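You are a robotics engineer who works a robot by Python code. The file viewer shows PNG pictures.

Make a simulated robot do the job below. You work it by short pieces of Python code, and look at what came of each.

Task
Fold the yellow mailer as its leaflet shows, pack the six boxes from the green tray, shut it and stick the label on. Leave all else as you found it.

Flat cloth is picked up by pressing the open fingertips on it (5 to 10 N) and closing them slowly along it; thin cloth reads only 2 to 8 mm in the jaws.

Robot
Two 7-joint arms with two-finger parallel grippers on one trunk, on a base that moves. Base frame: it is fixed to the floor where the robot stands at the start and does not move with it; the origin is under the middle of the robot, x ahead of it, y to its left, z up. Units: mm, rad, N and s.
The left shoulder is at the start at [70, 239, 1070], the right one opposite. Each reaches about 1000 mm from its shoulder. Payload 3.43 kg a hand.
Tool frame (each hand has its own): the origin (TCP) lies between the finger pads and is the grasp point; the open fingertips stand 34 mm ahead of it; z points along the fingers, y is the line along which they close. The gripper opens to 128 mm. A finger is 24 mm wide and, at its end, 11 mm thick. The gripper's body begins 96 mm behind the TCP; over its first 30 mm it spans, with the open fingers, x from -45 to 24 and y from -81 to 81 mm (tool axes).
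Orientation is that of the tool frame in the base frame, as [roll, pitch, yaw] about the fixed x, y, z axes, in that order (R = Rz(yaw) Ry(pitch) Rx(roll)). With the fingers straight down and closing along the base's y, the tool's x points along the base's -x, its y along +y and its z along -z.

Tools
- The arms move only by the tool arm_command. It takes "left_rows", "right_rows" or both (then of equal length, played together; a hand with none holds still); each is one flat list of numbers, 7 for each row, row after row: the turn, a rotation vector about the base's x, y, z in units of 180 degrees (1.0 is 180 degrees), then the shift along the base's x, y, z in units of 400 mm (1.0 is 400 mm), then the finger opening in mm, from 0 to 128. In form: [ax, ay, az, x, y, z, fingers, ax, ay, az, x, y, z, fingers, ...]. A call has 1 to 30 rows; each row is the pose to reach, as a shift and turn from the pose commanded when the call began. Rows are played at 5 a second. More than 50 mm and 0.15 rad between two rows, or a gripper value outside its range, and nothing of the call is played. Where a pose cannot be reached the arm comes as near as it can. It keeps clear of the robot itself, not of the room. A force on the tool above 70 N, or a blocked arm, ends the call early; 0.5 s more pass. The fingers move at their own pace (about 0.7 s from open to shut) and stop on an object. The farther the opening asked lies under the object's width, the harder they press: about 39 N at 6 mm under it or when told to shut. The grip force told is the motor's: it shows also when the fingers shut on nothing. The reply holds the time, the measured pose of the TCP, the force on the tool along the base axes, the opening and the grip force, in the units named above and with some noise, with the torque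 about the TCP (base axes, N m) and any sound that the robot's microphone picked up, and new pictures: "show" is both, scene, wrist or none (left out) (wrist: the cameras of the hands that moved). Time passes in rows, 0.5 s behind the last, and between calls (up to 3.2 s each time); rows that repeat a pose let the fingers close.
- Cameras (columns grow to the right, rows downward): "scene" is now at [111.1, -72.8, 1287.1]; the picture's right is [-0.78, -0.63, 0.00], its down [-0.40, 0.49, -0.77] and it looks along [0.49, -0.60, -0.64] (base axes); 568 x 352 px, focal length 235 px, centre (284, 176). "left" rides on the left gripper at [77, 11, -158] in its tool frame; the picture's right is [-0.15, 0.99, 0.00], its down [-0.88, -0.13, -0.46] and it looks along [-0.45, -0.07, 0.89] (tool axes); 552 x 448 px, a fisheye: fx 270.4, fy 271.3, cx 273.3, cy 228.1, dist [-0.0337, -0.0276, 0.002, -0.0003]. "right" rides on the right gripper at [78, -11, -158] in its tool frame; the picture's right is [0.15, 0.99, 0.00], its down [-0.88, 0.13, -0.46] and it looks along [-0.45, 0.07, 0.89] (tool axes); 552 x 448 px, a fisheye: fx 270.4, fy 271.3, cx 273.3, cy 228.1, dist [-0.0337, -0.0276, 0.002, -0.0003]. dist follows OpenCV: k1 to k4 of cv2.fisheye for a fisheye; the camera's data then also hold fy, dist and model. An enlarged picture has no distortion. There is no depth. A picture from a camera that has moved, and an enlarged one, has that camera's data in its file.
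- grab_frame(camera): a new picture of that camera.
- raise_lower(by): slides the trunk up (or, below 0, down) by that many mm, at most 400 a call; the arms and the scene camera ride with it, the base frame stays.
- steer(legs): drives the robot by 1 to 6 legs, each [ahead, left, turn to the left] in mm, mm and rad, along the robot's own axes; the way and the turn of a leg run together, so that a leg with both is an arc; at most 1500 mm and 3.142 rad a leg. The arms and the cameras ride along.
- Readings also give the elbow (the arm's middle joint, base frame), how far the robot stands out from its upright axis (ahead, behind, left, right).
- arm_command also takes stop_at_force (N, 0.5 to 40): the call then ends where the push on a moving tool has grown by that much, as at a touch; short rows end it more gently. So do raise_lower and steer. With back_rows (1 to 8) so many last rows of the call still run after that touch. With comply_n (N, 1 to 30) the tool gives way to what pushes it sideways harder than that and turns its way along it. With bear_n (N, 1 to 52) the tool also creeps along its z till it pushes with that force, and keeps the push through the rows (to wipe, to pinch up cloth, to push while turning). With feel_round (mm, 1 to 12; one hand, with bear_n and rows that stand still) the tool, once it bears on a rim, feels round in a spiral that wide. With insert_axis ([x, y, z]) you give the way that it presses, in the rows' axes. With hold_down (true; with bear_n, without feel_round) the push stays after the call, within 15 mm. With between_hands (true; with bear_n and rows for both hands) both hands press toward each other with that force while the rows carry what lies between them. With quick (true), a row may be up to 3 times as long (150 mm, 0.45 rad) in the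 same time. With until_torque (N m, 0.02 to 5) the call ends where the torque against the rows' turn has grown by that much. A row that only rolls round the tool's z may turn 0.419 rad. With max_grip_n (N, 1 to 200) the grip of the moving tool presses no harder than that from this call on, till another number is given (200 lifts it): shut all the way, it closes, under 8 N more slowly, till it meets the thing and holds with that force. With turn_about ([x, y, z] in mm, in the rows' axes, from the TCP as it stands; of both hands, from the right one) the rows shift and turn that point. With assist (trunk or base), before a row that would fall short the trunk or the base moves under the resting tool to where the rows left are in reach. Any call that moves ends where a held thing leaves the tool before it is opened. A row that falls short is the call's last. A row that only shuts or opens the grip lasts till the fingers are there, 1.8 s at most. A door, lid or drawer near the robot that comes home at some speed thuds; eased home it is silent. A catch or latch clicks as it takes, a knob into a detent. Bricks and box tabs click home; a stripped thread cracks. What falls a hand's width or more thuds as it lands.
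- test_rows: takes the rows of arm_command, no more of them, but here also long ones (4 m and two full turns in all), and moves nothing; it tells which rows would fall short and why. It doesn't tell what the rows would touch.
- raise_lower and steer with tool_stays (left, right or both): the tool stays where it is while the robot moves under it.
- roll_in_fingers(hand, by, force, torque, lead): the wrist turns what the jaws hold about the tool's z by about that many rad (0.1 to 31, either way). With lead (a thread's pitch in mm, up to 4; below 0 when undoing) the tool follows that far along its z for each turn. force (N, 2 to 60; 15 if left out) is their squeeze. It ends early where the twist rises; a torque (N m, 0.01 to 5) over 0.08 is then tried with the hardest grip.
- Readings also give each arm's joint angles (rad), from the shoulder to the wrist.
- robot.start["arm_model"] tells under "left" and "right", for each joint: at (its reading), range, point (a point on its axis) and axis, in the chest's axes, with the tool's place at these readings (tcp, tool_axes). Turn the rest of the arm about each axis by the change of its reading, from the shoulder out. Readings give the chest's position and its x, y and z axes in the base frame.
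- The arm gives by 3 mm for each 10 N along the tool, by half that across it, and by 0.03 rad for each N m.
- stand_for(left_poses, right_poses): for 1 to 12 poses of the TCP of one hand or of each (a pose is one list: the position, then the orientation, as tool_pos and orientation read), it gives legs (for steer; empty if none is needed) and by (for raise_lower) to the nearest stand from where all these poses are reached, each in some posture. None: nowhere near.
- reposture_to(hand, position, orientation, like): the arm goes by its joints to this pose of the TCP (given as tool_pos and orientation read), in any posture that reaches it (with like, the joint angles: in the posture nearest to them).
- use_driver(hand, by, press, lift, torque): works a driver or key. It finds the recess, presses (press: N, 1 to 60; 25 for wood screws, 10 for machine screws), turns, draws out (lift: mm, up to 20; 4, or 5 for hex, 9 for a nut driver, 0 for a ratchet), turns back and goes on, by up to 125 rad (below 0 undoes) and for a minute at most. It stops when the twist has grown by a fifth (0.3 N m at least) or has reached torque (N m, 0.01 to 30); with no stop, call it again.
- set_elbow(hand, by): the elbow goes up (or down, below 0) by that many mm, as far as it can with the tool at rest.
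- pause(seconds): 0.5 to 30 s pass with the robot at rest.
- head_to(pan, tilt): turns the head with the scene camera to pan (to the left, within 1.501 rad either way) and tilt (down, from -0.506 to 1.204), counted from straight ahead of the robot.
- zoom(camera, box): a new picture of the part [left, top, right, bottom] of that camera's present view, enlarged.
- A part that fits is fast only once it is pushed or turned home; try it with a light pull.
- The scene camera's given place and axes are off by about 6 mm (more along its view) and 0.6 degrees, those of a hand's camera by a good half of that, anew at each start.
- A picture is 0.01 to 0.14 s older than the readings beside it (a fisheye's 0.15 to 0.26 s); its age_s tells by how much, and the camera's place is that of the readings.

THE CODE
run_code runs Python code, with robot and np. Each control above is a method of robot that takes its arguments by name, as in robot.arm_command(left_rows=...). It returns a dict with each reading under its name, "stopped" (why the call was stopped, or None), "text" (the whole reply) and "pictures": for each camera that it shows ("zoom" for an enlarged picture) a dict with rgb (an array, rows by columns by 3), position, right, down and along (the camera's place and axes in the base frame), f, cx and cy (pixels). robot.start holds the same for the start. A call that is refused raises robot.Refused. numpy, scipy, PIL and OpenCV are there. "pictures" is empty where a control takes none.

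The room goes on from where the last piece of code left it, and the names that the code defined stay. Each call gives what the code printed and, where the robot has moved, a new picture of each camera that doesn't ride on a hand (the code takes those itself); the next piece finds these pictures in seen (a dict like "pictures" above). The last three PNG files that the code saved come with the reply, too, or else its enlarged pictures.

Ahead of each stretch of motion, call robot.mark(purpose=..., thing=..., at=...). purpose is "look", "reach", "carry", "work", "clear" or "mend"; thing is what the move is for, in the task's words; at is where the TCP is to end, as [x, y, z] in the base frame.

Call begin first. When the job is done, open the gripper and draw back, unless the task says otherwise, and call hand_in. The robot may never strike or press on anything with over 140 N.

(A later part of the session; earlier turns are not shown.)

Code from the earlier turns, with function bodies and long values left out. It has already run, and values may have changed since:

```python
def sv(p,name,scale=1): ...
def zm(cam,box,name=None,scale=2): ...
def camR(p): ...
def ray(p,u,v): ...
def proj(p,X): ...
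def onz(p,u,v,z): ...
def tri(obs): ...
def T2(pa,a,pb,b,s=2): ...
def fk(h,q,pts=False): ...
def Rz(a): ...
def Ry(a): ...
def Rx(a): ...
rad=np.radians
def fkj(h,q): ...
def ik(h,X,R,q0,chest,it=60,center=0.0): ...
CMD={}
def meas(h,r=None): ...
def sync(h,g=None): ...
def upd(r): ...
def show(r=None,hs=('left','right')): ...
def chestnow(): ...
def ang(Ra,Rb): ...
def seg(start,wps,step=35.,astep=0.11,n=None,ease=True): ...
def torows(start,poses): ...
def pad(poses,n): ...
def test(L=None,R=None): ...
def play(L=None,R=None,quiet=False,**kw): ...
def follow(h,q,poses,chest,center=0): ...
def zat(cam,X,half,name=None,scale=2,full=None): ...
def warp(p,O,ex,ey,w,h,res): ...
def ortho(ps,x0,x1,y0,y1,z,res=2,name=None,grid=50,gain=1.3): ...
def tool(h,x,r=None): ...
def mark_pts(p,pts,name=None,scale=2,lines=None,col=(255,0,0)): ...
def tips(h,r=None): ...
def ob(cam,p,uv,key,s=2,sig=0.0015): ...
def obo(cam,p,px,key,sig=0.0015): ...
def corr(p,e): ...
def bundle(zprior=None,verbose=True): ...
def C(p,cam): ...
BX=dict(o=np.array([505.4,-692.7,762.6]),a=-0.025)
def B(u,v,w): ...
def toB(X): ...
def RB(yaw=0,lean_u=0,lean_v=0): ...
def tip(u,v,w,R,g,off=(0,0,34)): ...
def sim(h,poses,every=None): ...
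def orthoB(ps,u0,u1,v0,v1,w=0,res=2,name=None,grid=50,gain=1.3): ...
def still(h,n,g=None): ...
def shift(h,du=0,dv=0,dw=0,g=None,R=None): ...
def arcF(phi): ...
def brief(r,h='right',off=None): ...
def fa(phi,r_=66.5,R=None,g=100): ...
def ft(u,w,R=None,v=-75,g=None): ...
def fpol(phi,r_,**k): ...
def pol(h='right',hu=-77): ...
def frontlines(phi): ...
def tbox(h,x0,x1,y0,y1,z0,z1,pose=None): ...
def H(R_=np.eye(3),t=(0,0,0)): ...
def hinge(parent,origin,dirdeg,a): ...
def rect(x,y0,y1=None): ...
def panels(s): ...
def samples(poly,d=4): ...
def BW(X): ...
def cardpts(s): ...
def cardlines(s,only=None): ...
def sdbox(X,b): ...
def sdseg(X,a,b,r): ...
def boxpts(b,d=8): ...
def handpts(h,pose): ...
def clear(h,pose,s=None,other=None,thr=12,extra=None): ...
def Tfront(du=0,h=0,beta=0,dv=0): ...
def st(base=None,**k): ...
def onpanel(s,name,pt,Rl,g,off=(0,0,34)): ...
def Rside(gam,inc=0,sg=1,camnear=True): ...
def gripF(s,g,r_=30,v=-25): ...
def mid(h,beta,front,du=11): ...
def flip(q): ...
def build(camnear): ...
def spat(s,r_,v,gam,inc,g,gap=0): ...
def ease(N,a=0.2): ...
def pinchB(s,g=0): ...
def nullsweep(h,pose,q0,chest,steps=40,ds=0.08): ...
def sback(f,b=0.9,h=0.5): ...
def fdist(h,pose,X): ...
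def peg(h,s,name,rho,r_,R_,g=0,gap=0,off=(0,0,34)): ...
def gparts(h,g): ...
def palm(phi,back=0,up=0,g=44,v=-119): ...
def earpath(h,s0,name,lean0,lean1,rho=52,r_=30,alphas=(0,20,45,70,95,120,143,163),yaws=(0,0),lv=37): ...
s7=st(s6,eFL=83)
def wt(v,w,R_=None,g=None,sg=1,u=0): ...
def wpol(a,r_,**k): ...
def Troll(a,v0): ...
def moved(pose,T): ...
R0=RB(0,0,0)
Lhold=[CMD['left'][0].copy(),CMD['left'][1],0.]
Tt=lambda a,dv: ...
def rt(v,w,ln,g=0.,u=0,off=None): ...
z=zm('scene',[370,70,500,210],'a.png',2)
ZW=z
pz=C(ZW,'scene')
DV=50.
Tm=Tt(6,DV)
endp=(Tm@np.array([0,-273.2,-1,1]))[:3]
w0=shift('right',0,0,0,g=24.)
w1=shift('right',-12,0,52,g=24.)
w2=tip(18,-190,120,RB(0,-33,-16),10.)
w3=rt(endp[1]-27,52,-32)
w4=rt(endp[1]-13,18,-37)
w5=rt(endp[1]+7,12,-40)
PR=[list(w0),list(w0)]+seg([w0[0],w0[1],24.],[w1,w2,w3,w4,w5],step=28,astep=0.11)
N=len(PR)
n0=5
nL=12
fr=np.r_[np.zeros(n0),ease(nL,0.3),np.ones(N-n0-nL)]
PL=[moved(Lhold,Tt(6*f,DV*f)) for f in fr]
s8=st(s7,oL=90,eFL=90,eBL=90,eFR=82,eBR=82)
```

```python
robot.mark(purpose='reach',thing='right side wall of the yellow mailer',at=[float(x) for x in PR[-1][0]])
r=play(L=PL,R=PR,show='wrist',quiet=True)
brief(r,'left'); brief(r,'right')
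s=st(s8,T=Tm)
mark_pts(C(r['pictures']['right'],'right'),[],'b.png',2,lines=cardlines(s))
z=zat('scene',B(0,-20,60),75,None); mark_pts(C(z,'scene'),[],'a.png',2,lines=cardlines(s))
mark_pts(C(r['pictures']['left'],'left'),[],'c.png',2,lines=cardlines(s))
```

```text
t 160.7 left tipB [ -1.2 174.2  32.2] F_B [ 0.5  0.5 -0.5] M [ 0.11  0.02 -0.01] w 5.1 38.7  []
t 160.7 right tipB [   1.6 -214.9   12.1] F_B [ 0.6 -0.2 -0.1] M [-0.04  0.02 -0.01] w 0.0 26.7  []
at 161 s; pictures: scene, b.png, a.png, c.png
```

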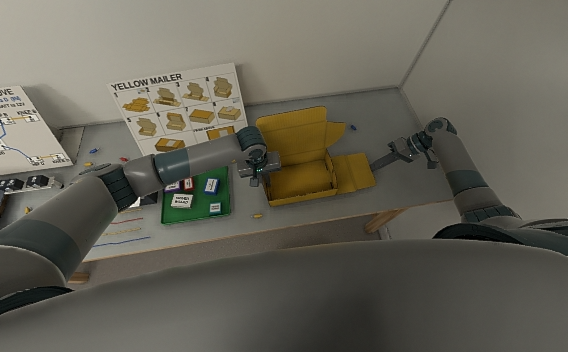

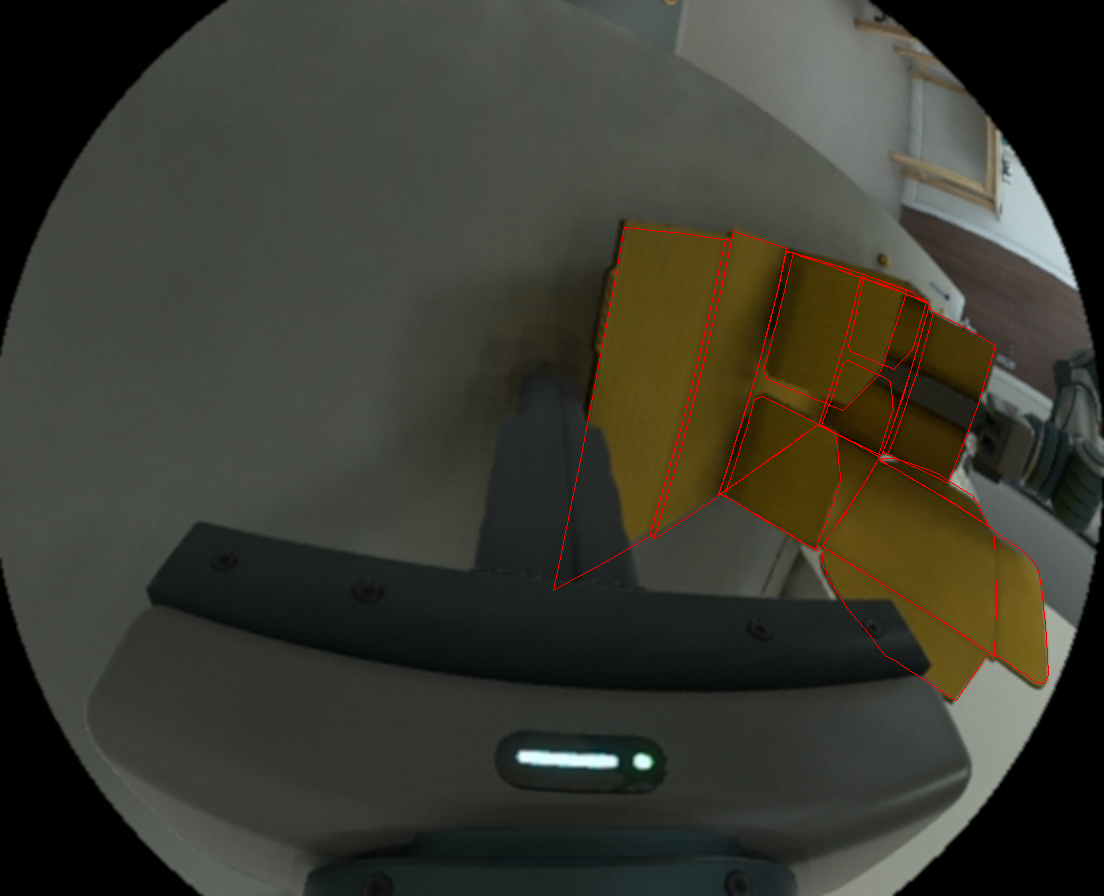

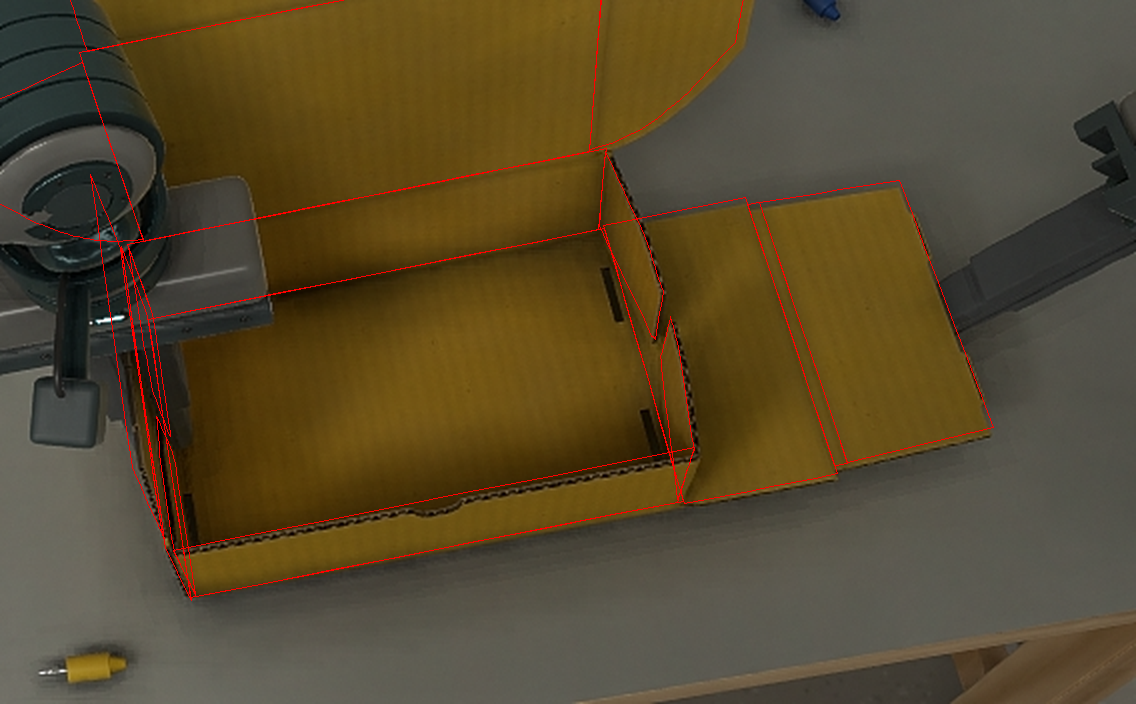

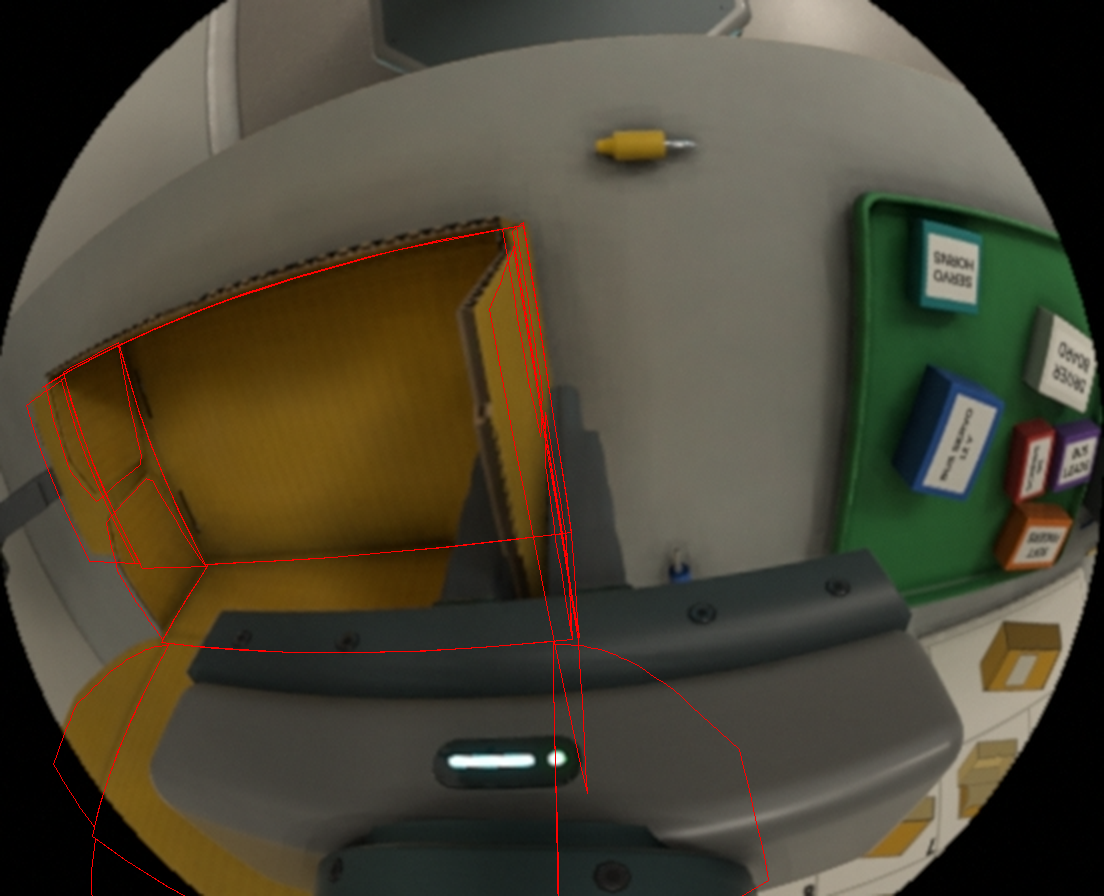

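```python
Lflat=moved(Lhold,Tt(0,DV))
Ltilt=[moved(Lhold,Tt(6*(1-f),DV)) for f in ease(6,0.3)]
BX['o']=B(0,DV,0); Lhold=Lflat
def Tc(v,w,ln,g=0.): return tip(0,v,w,RB(0,0,-ln),g,(0,g/2+11,34))
def Ea(a,k,ln):
    E=np.array([-120.5-152.7*np.cos(rad(a)),-1+152.7*np.sin(rad(a))]); d=np.array([-np.sin(rad(ln)),np.cos(rad(ln))]); T=E-k*d
    return Tc(T[0],T[1],ln)
def Pa(a,r_,ln): return Tc(-120.5-r_*np.cos(rad(a))-1.1*np.sin(rad(a)),-1+r_*np.sin(rad(a))-1.1*np.cos(rad(a)),ln)
wp=[Ea(22,21,40),Ea(33,20,40),Ea(45,20,40),Pa(58,130,38),Pa(70,126,32),Pa(81,122,24),Pa(91,120,15)]
aa=[22,33,45,58,70,81,90]
for w_,a in zip(wp,aa): print(a,toB(w_[0]+w_[1]@[0,11,34]).round(),clear('right',w_,st(s8,oR=a,eFR=90,eBR=90),Lhold,thr=8))
PR=seg(CMD['right'],wp,step=16,astep=0.08); print(len(PR)); o=sim('right',PR); test(L=Ltilt,R=PR)
```

```text
22 [  -0. -249.   40.] f+/iR:-0
33 [   0. -236.   67.] f+/iR:-0
45 [  -0. -216.   92.] f+/iR:-0
58 [   0. -190.  109.] f+/iR:1
70 [  -0. -165.  117.] f+/iR:2
81 [   0. -141.  119.] f+/iR:2
90 [  -0. -120.  119.] f+/iR:-1
16
right n 16 maxerr 0.3 qend [ 0.25  0.58 -0.32  1.93  0.91 -1.79  0.54] margin [1.29 0.98 2.24 0.58 1.51 0.21 2.47] elbow y min -1000.0 z min 1048.0 end [ 171. -970. 1048.]
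every row is in reach
at 161 s; pictures: scene
```

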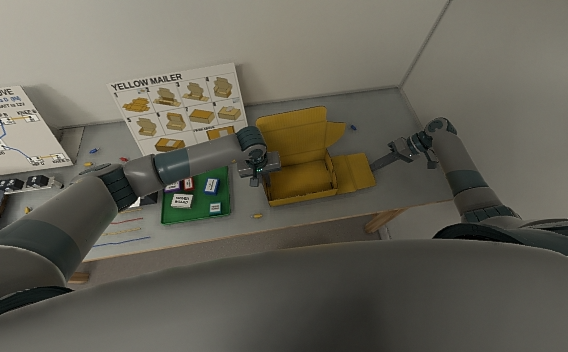

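```python
robot.mark(purpose='work',thing='right side wall of the yellow mailer',at=[float(x) for x in PR[-1][0]])
r=play(L=Ltilt,R=PR,show='wrist',quiet=True)
brief(r,'left'); brief(r,'right',[0,11,34]); print(r['right_joint angles'],r['right_elbow'])
s=st(s8,oR=88,sR=4,iR=4,eFR=90,eBR=90)
mark_pts(C(r['pictures']['right'],'right'),[],'b.png',2,lines=cardlines(s,['base','oR','iR','front','back']))
z=zat('scene',B(0,-40,60),65,None); mark_pts(C(z,'scene'),[],'a.png',2,lines=cardlines(s,['base','oR','iR','front','back']))
sv(z,'c.png',2)
```

```text
t 164.3 left tipB [ -1.5 120.7  31. ] F_B [0.5 1.  0.1] M [ 0.01 -0.04  0.01] w 5.1 39.4  []
t 164.3 right tipB [   1.5 -119.7  116.8] F_B [-0.2 -0.5  0.8] M [-0.02 -0.02  0.01] w 0.0 26.9  []
[0.262, 0.621, -0.375, 1.95, 0.93, -1.758, 0.576] [171.5, -982.2, 1056.1]
at 164 s; pictures: scene, b.png, a.png, c.png
```

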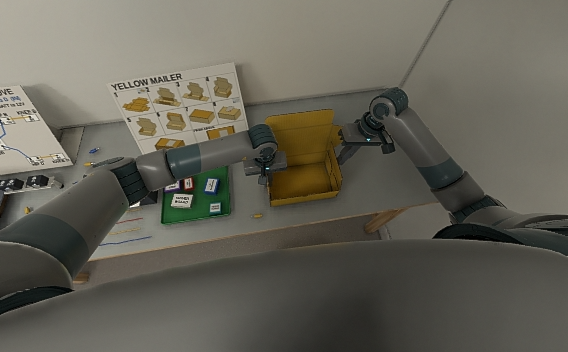

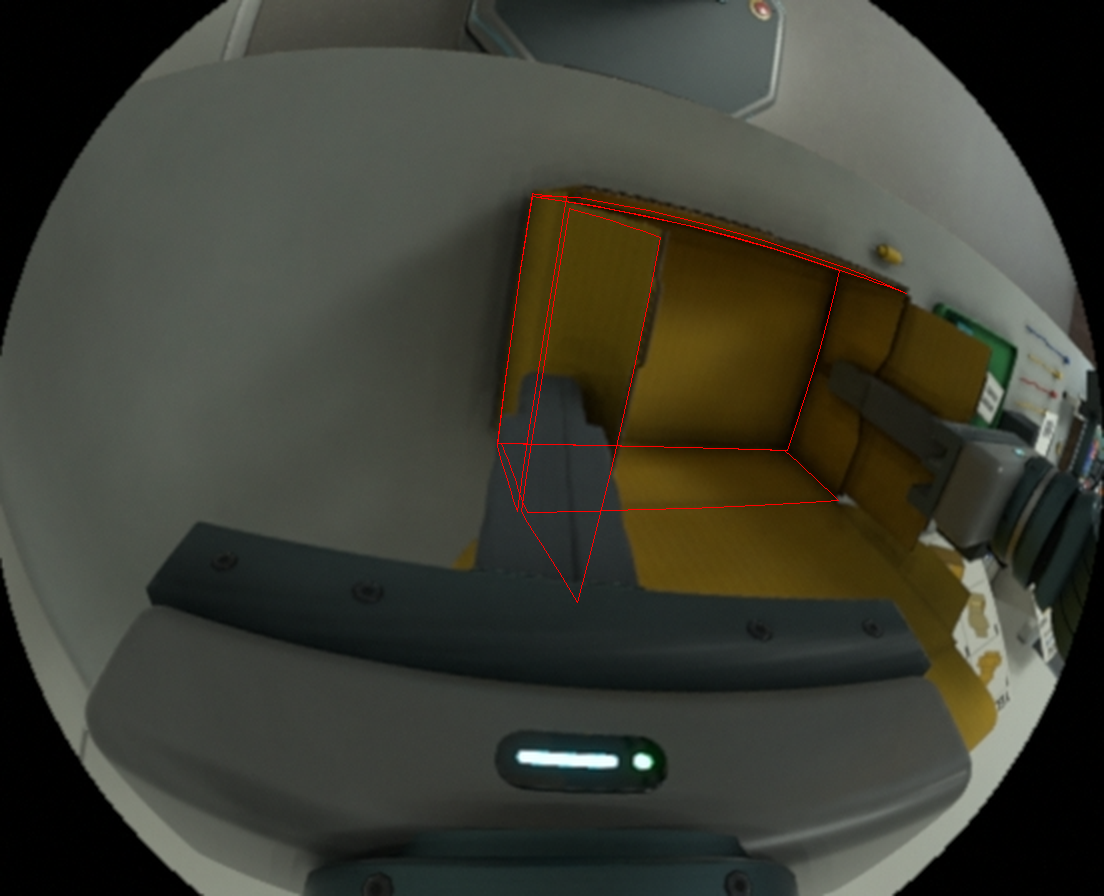

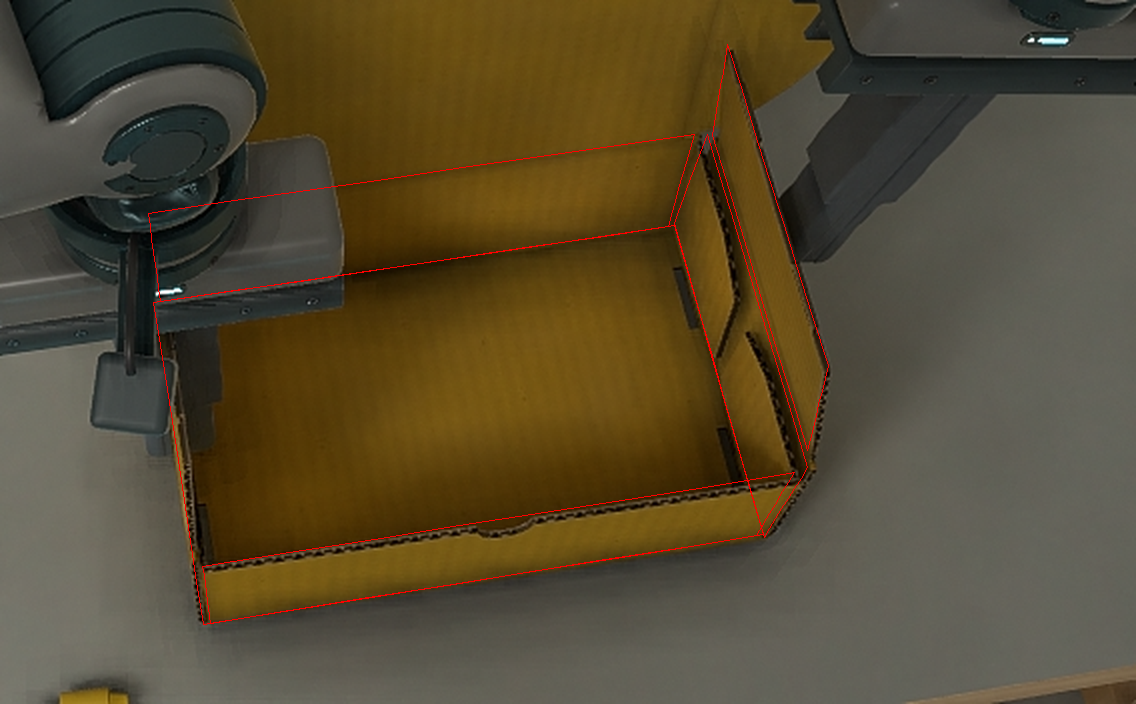

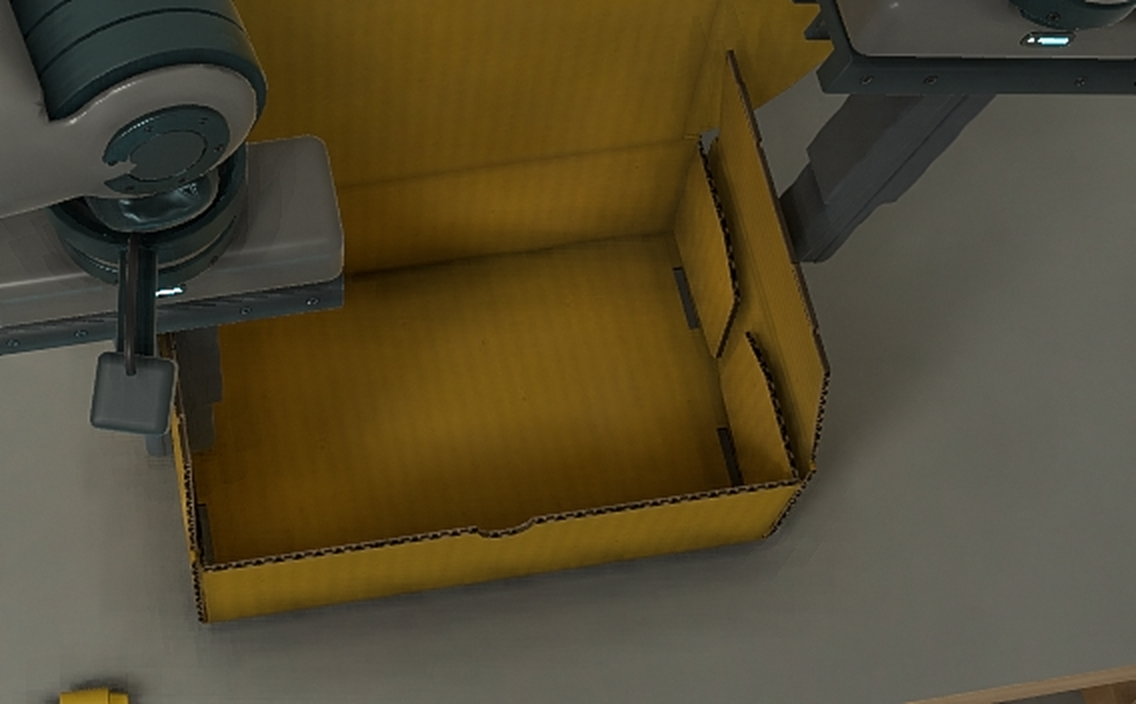

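```python
def Th(th,rho,ln,g): return Tc(-118.5+rho*np.sin(rad(th))-1.1*np.cos(rad(th)),75+rho*np.cos(rad(th))+1.1*np.sin(rad(th)),ln,g)
wp=[Th(30,47,15,18.),Th(56,49,15,42.),Th(78,50,15,55.),Th(92,50,14,54.)]
for w_,a in zip(wp,[30,56,78,92]): print(a,toB(w_[0]+w_[1]@[0,w_[2]/2+11,34]).round(),toB(w_[0]+w_[1]@[0,-w_[2]/2,34]).round(),clear('right',w_,st(s8,oR=90,eFR=90,eBR=90,sR=a/2,iR=a/2),Lhold,thr=15))
PR=seg(CMD['right'],wp,step=9,astep=0.08); print(len(PR)); o=sim('right',PR); rr=test(R=PR)
if 'every row is in reach' in rr['text']:
    robot.mark(purpose='work',thing='right inner wall of the yellow mailer',at=[float(x) for x in PR[-1][0]])
    r=play(R=PR,show='wrist',quiet=True)
    brief(r,'left'); brief(r,'right',[0,r['right_grip_width']/2+11,34]); print(r['right_joint angles'],r['right_elbow'])
    sv(r['pictures']['right'],'b.png',2)
    z=zat('scene',B(-30,-95,60),40,'a.png')
    z2=zm('right',[215,75,345,205],'c.png')
```

```text
30 [ -0. -96. 116.] [  -0. -124.  109.] f+/iR:-1
56 [ -0. -78. 103.] [  -0. -130.   90.] f+/iR:-1
78 [  0. -70.  86.] [  -0. -134.   69.] f-/oR:13 f-/sR:14 f+/iR:-2
92 [  0. -68.  74.] [   0. -132.   59.] f-/eFR:14 f-/eBR:14 f-/oR:11 f-/sR:14 f+/iR:-4
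10
right n 10 maxerr 0.1 qend [ 0.24  0.56 -0.44  1.85  0.84 -1.68  0.55] margin [1.4  0.96 2.12 0.58 1.93 0.25 2.42] elbow y min -981.0 z min 1038.0 end [ 170. -959. 1038.]
every row is in reach
t 166.9 left tipB [ -1.8 120.5  30.9] F_B [-0.4 -0.8  0.5] M [-0.03  0.02 -0.1 ] w 5.1 39.0  []
t 166.9 right tipB [  0.2 -68.   75.4] F_B [ 1.6 -0.   3.5] M [ 0.06  0.   -0.01] w 54.8 0.4  []
[0.237, 0.562, -0.445, 1.871, 0.831, -1.676, 0.559] [167.2, -959.6, 1036.8]
at 167 s; pictures: scene, b.png, a.png, c.png
```

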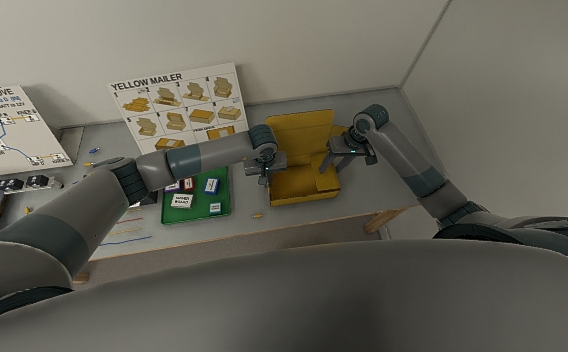

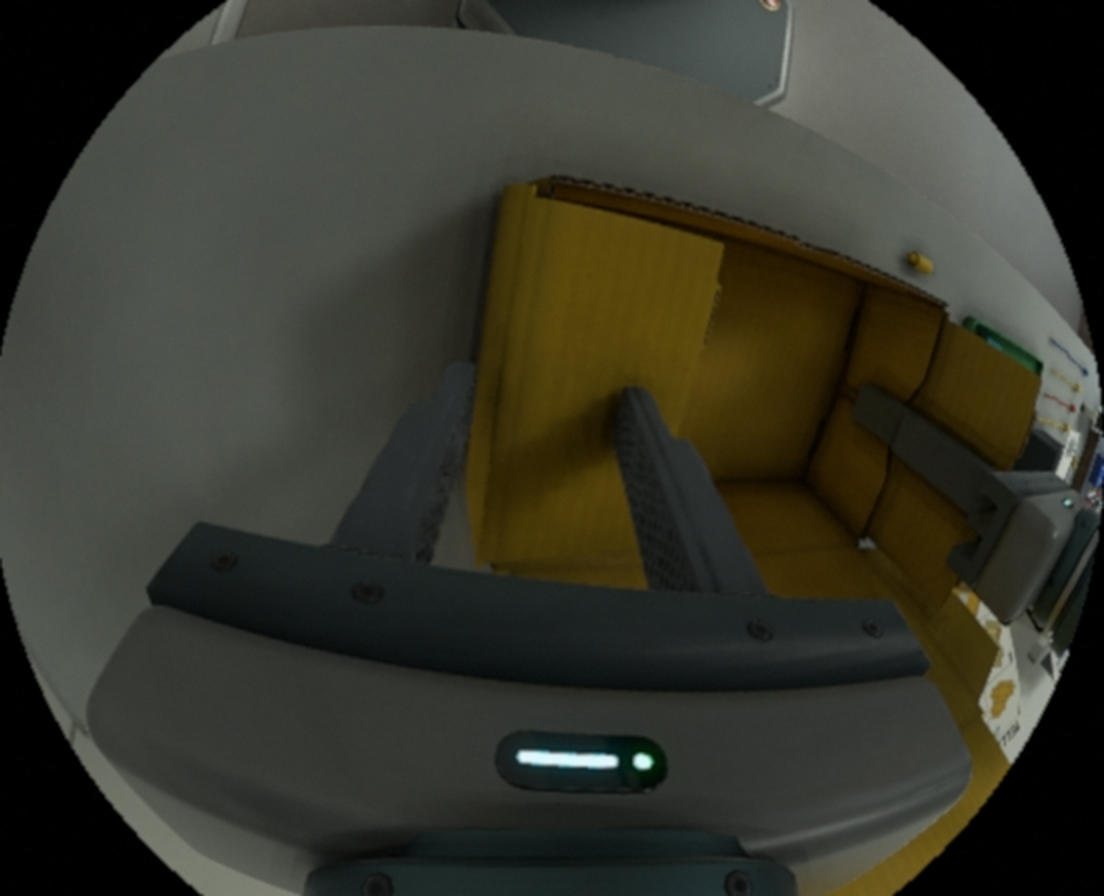

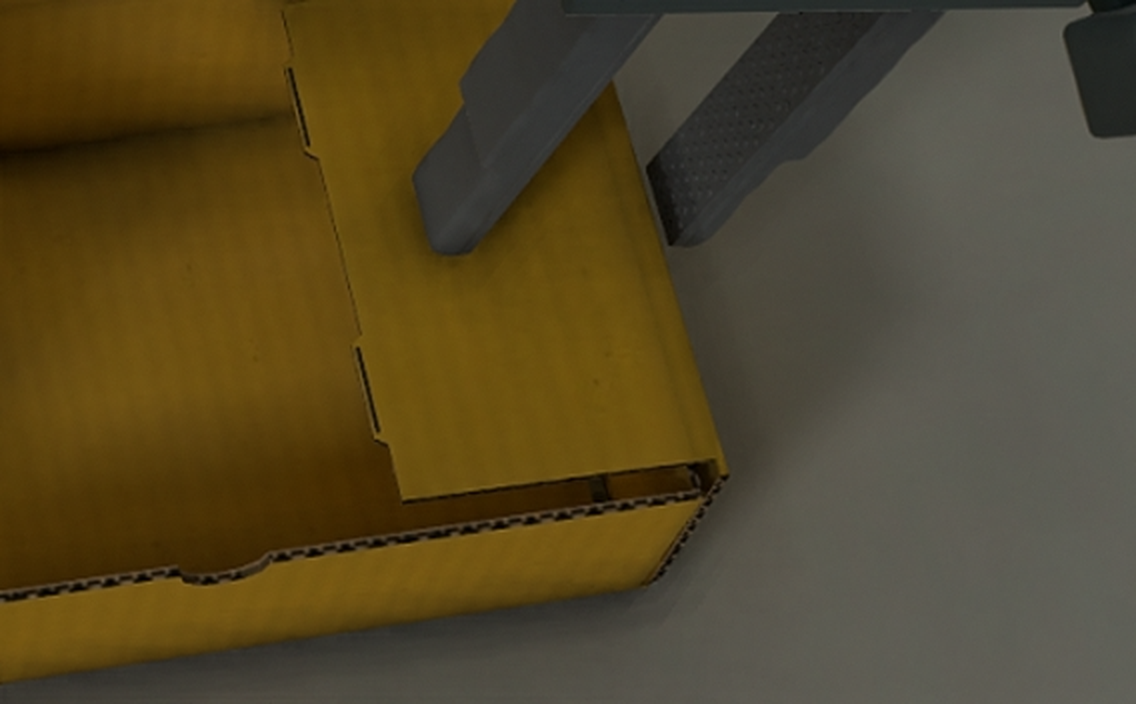

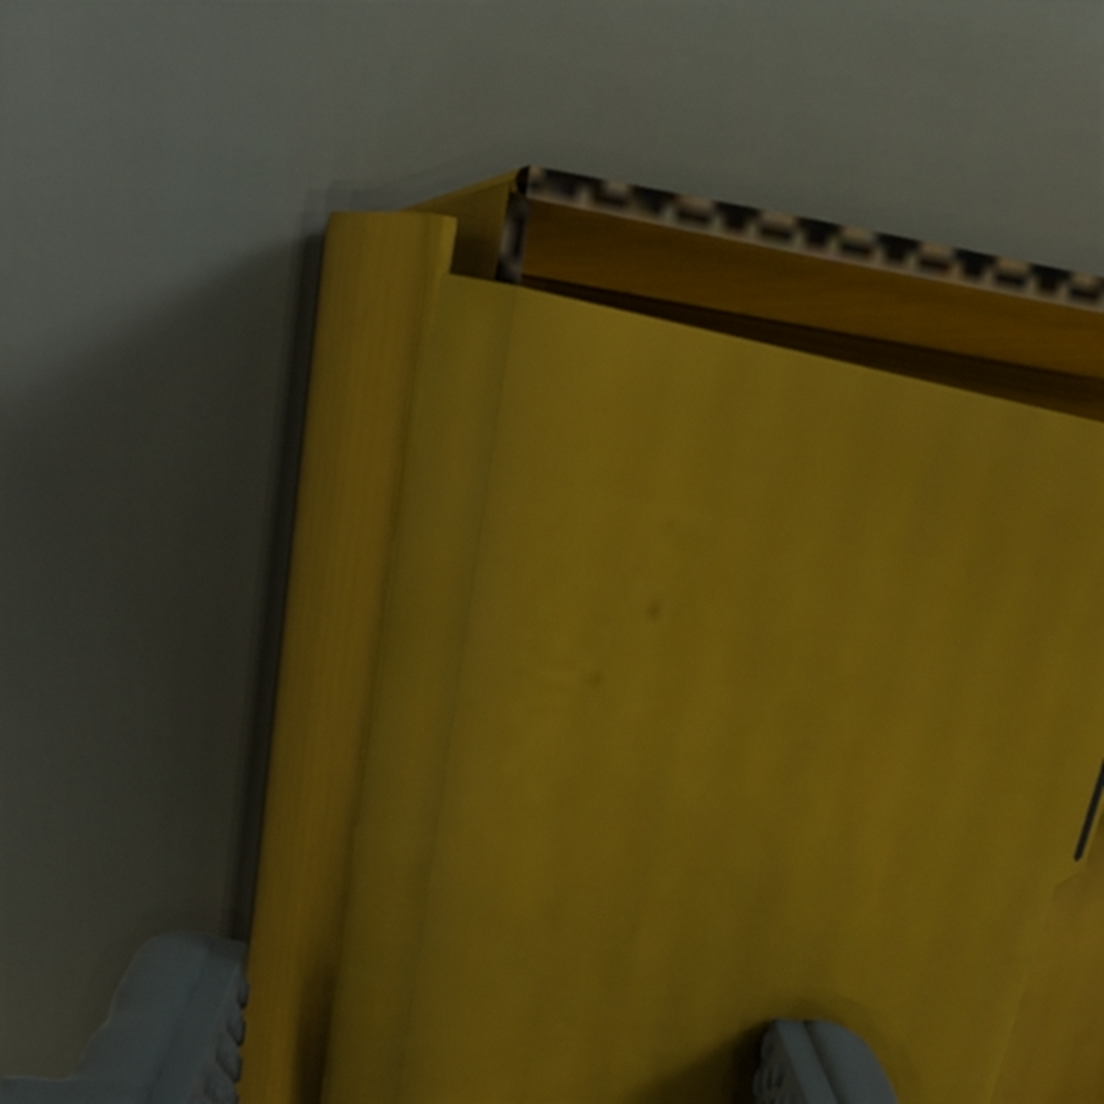

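```python
def Ou(vo,wi,ln,g,sg=-1,u=0):
    """outer pad at |v|=vo, inner pad tip at height wi"""
    R_=RB(0,0,sg*ln); return tip(u,sg*vo,wi-g*np.sin(rad(ln)),R_,g,(0,sg*g/2,34))
wp=[Ou(124.5,56,7,43.),Ou(122.5,37,2,35.),Ou(122,22,0,27.),Ou(122,16,0,19.)]
PR=seg(CMD['right'],wp,step=8,astep=0.06); print(len(PR)); o=sim('right',PR); rr=test(R=PR)
if 'every row is in reach' in rr['text']:
    robot.mark(purpose='work',thing='right inner wall of the yellow mailer',at=[float(x) for x in PR[-1][0]])
    r=play(R=PR,show='wrist',quiet=True)
    brief(r,'left'); brief(r,'right',[0,r['right_grip_width']/2,34]); print(r['right_joint angles'],r['right_elbow']); print(r['text'][-400:])
    sv(r['pictures']['right'],'b.png',2)
    z=zat('scene',B(-20,-105,40),36,'a.png')
    z2=zm('right',[215,85,345,215],'c.png')
```

```text
9
right n 9 maxerr 0.3 qend [ 0.28  0.5  -0.61  1.78  0.58 -1.71  0.62] margin [1.4  0.9  1.95 0.66 2.04 0.27 2.37] elbow y min -957.0 z min 1029.0 end [ 186. -935. 1030.]
every row is in reach
t 169.1 left tipB [ -1.6 123.6  31.3] F_B [ 0.3  2.2 -0.1] M [-0.01  0.03  0.06] w 5.1 39.0  []
t 169.1 right tipB [  2.4 -98.4  27.7] F_B [-2.9  0.8 31.4] M [ 0.41  0.08 -0.15] w 22.3 23.6  []
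[0.283, 0.51, -0.602, 1.815, 0.585, -1.724, 0.628] [188.8, -938.6, 1029.3]
24, 0.628]
right_elbow: [188.8, -938.6, 1029.3]
right joints allow a turn about the tool's z of: [2.793, -4.189]
trunk travel left (down, up): [-871.0, 69.0]
robot x, y, heading: [5.1, -494.0, -0.061]
stands out: [537.0, 299.0, 380.0, 516.0]
chest position: [10.9, -492.5, 1390.1]
chest axes: [[0.9983, -0.0584, -0.001], [0.0584, 0.9983, -0.0006], [0.001, 0.0006, 1.0]]
head pan, tilt: [-0.15, 1.101]
at 169 s; pictures: scene, b.png, a.png, c.png
```

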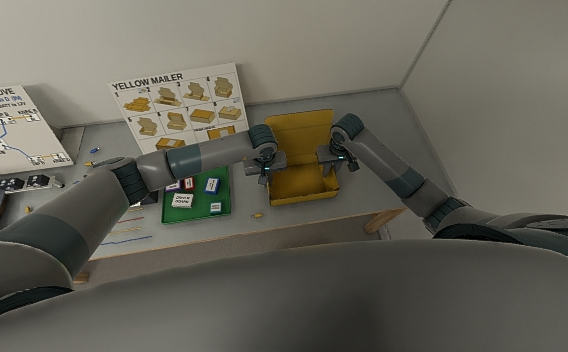

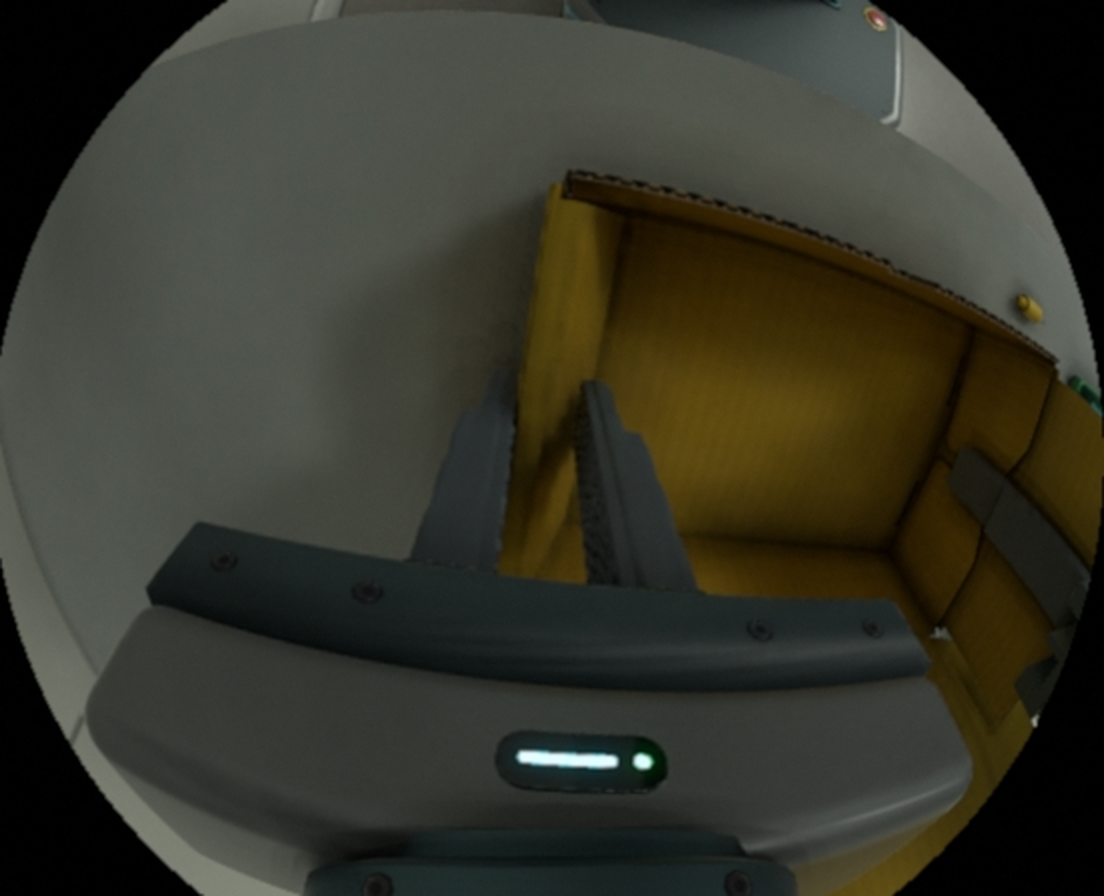

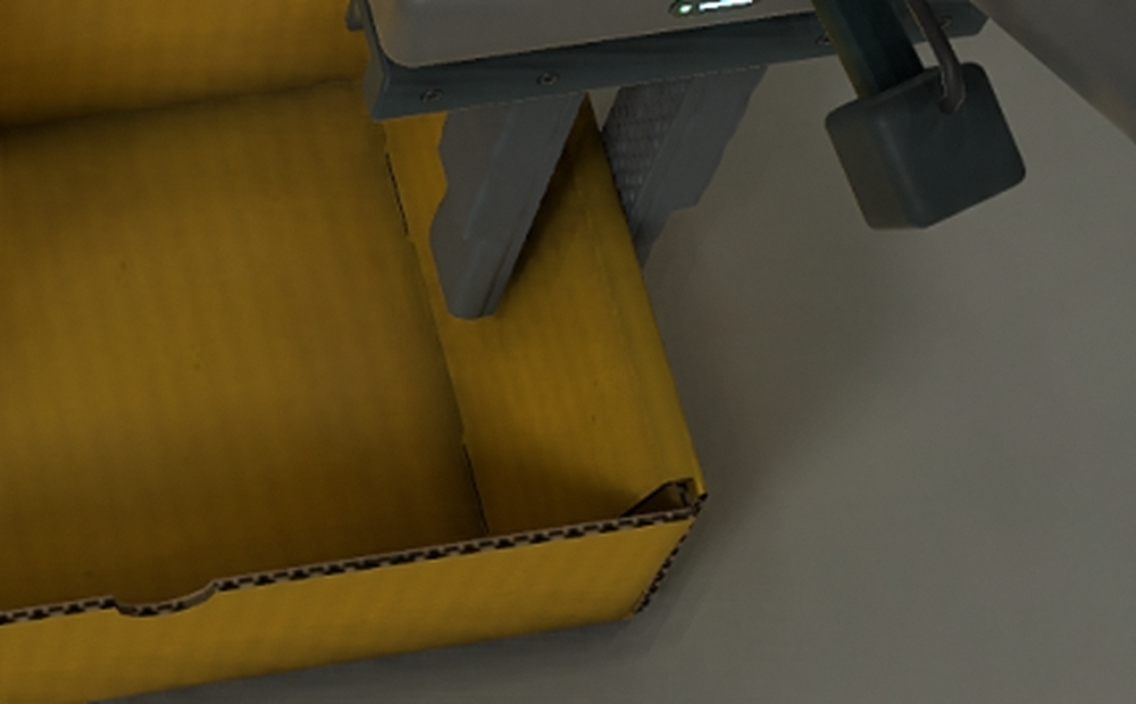

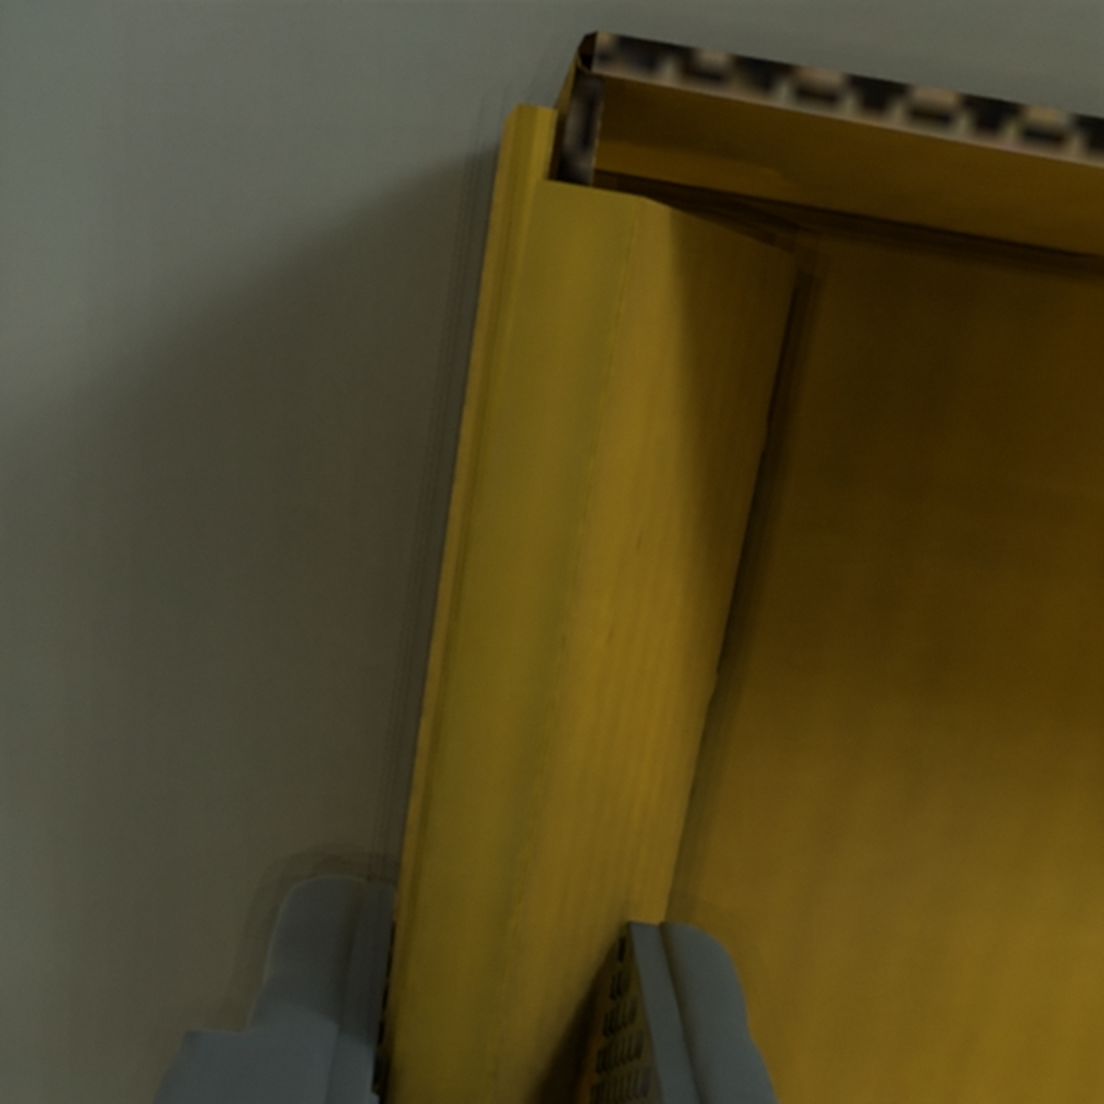

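```python
ZS=zat('scene',B(-40,-105,35),24,None); ZR=zm('right',[255,80,345,170])
for nm,z,cam in (('a.png',ZS,'scene'),('b.png',ZR,'right')):
    im=np.clip(np.asarray(z['rgb']).astype(float)*1.7,0,255)
    zz=dict(C(z,cam)); zz['rgb']=im
    mark_pts(zz,[],nm,2,lines=cardlines(st(s8,oR=90,eFR=90,eBR=90,sR=115,iR=45,front=87),['base','oR','sR','iR','front']))
zz=dict(ZS); zz['rgb']=np.clip(np.asarray(ZS['rgb']).astype(float)*1.9,0,255); sv(zz,'c.png',2)
```

```text
at 169 s; pictures: a.png, b.png, c.png
```

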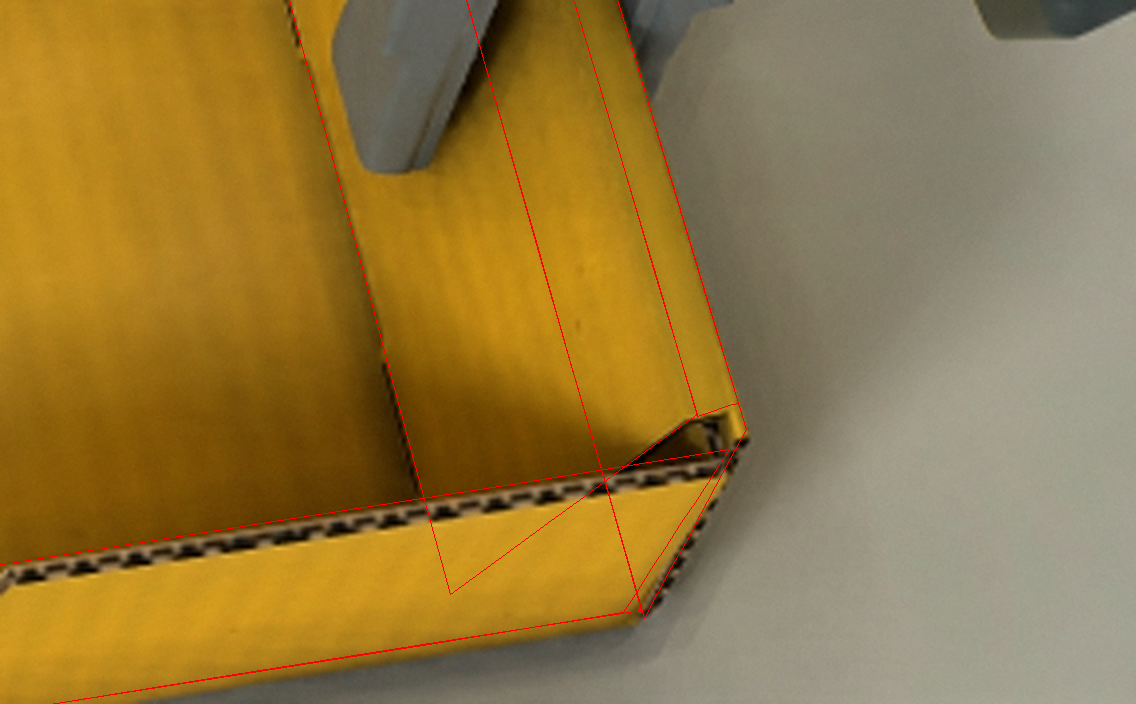

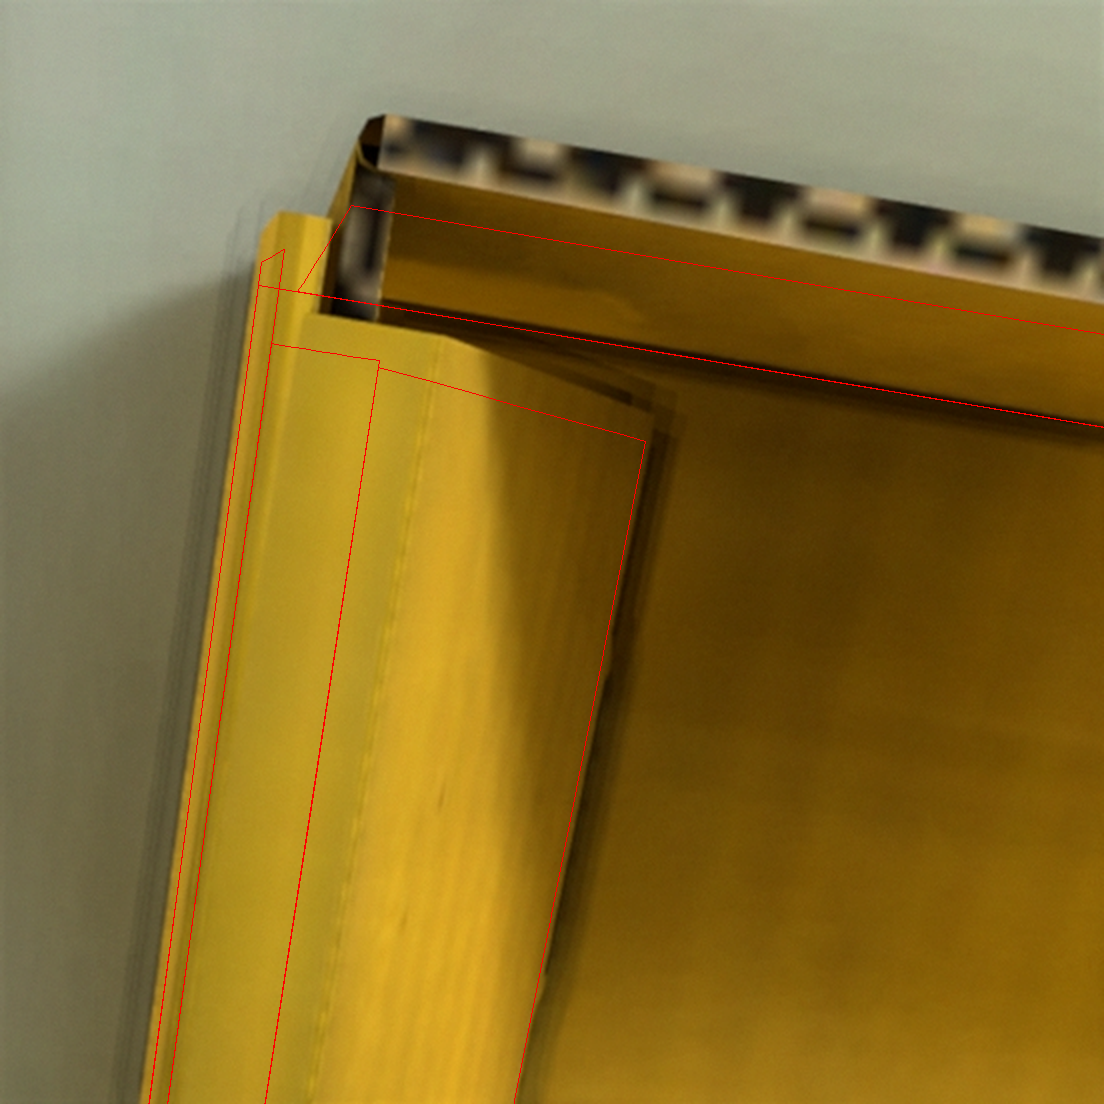

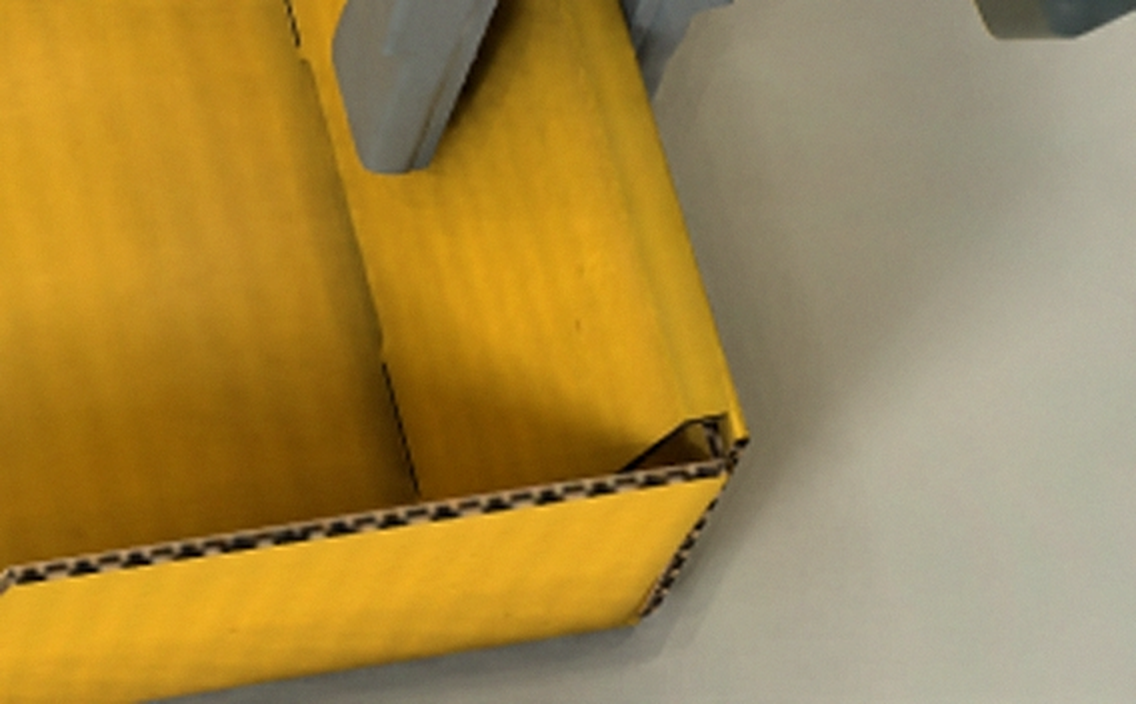

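```python
PR=[list(tip(0,v,w,R0,g)) for v,w,g in [(-112.2,23,19.),(-112.8,28,16.),(-114.5,29,11.),(-116.5,29,5.),(-117.2,29,0.),(-117.2,29,0.)]]
robot.mark(purpose='work',thing='right inner wall of the yellow mailer',at=[float(x) for x in PR[-1][0]])
r=play(R=PR,show='wrist',quiet=True)
brief(r,'left'); brief(r,'right',[0,r['right_grip_width']/2,34]); print(r['text'][:300]); print([l for l in r['text'].split('\n') if not l.startswith(('left','right','time','chest','trunk','robot','stands','head'))])
def br(z,k=1.7):
    zz=dict(z); zz['rgb']=np.clip(np.asarray(z['rgb']).astype(float)*k,0,255); return zz
sv(br(r['pictures']['right']),'b.png',2)
ZS=zat('scene',B(0,-110,25),30,None); sv(br(ZS),'a.png',2)
ZR=zm('right',[235,80,335,180]); sv(br(ZR),'c.png',2)
```

```text
t 171.4 left tipB [ -1.9 122.   30.8] F_B [-1.8  2.7  0.2] M [-0.03 -0.05 -0.1 ] w 5.1 39.0  []
t 171.4 right tipB [   0.8 -111.9   30.4] F_B [ 1.4 -1.9  5.5] M [ 0.18 -0.05 -0.21] w 8.8 31.5  []
time: 171.4
left_tool_pos: [483.1, -531.8, 827.1]
left_orientation: [-3.14, -0.003, 3.096]
left_contact_force: [-1.7, 2.8, 0.2]
left_moment: [-0.03, -0.05, -0.1]
left_grip_width: 5.1
left_grip_force: 39.0
left_joint angles: [0.819, 0.25, -1.466, 1.634, -2.302, 1.517, -1.765]
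left_elbow: [406.1, -203
[]
at 171 s; pictures: scene, b.png, a.png, c.png
```

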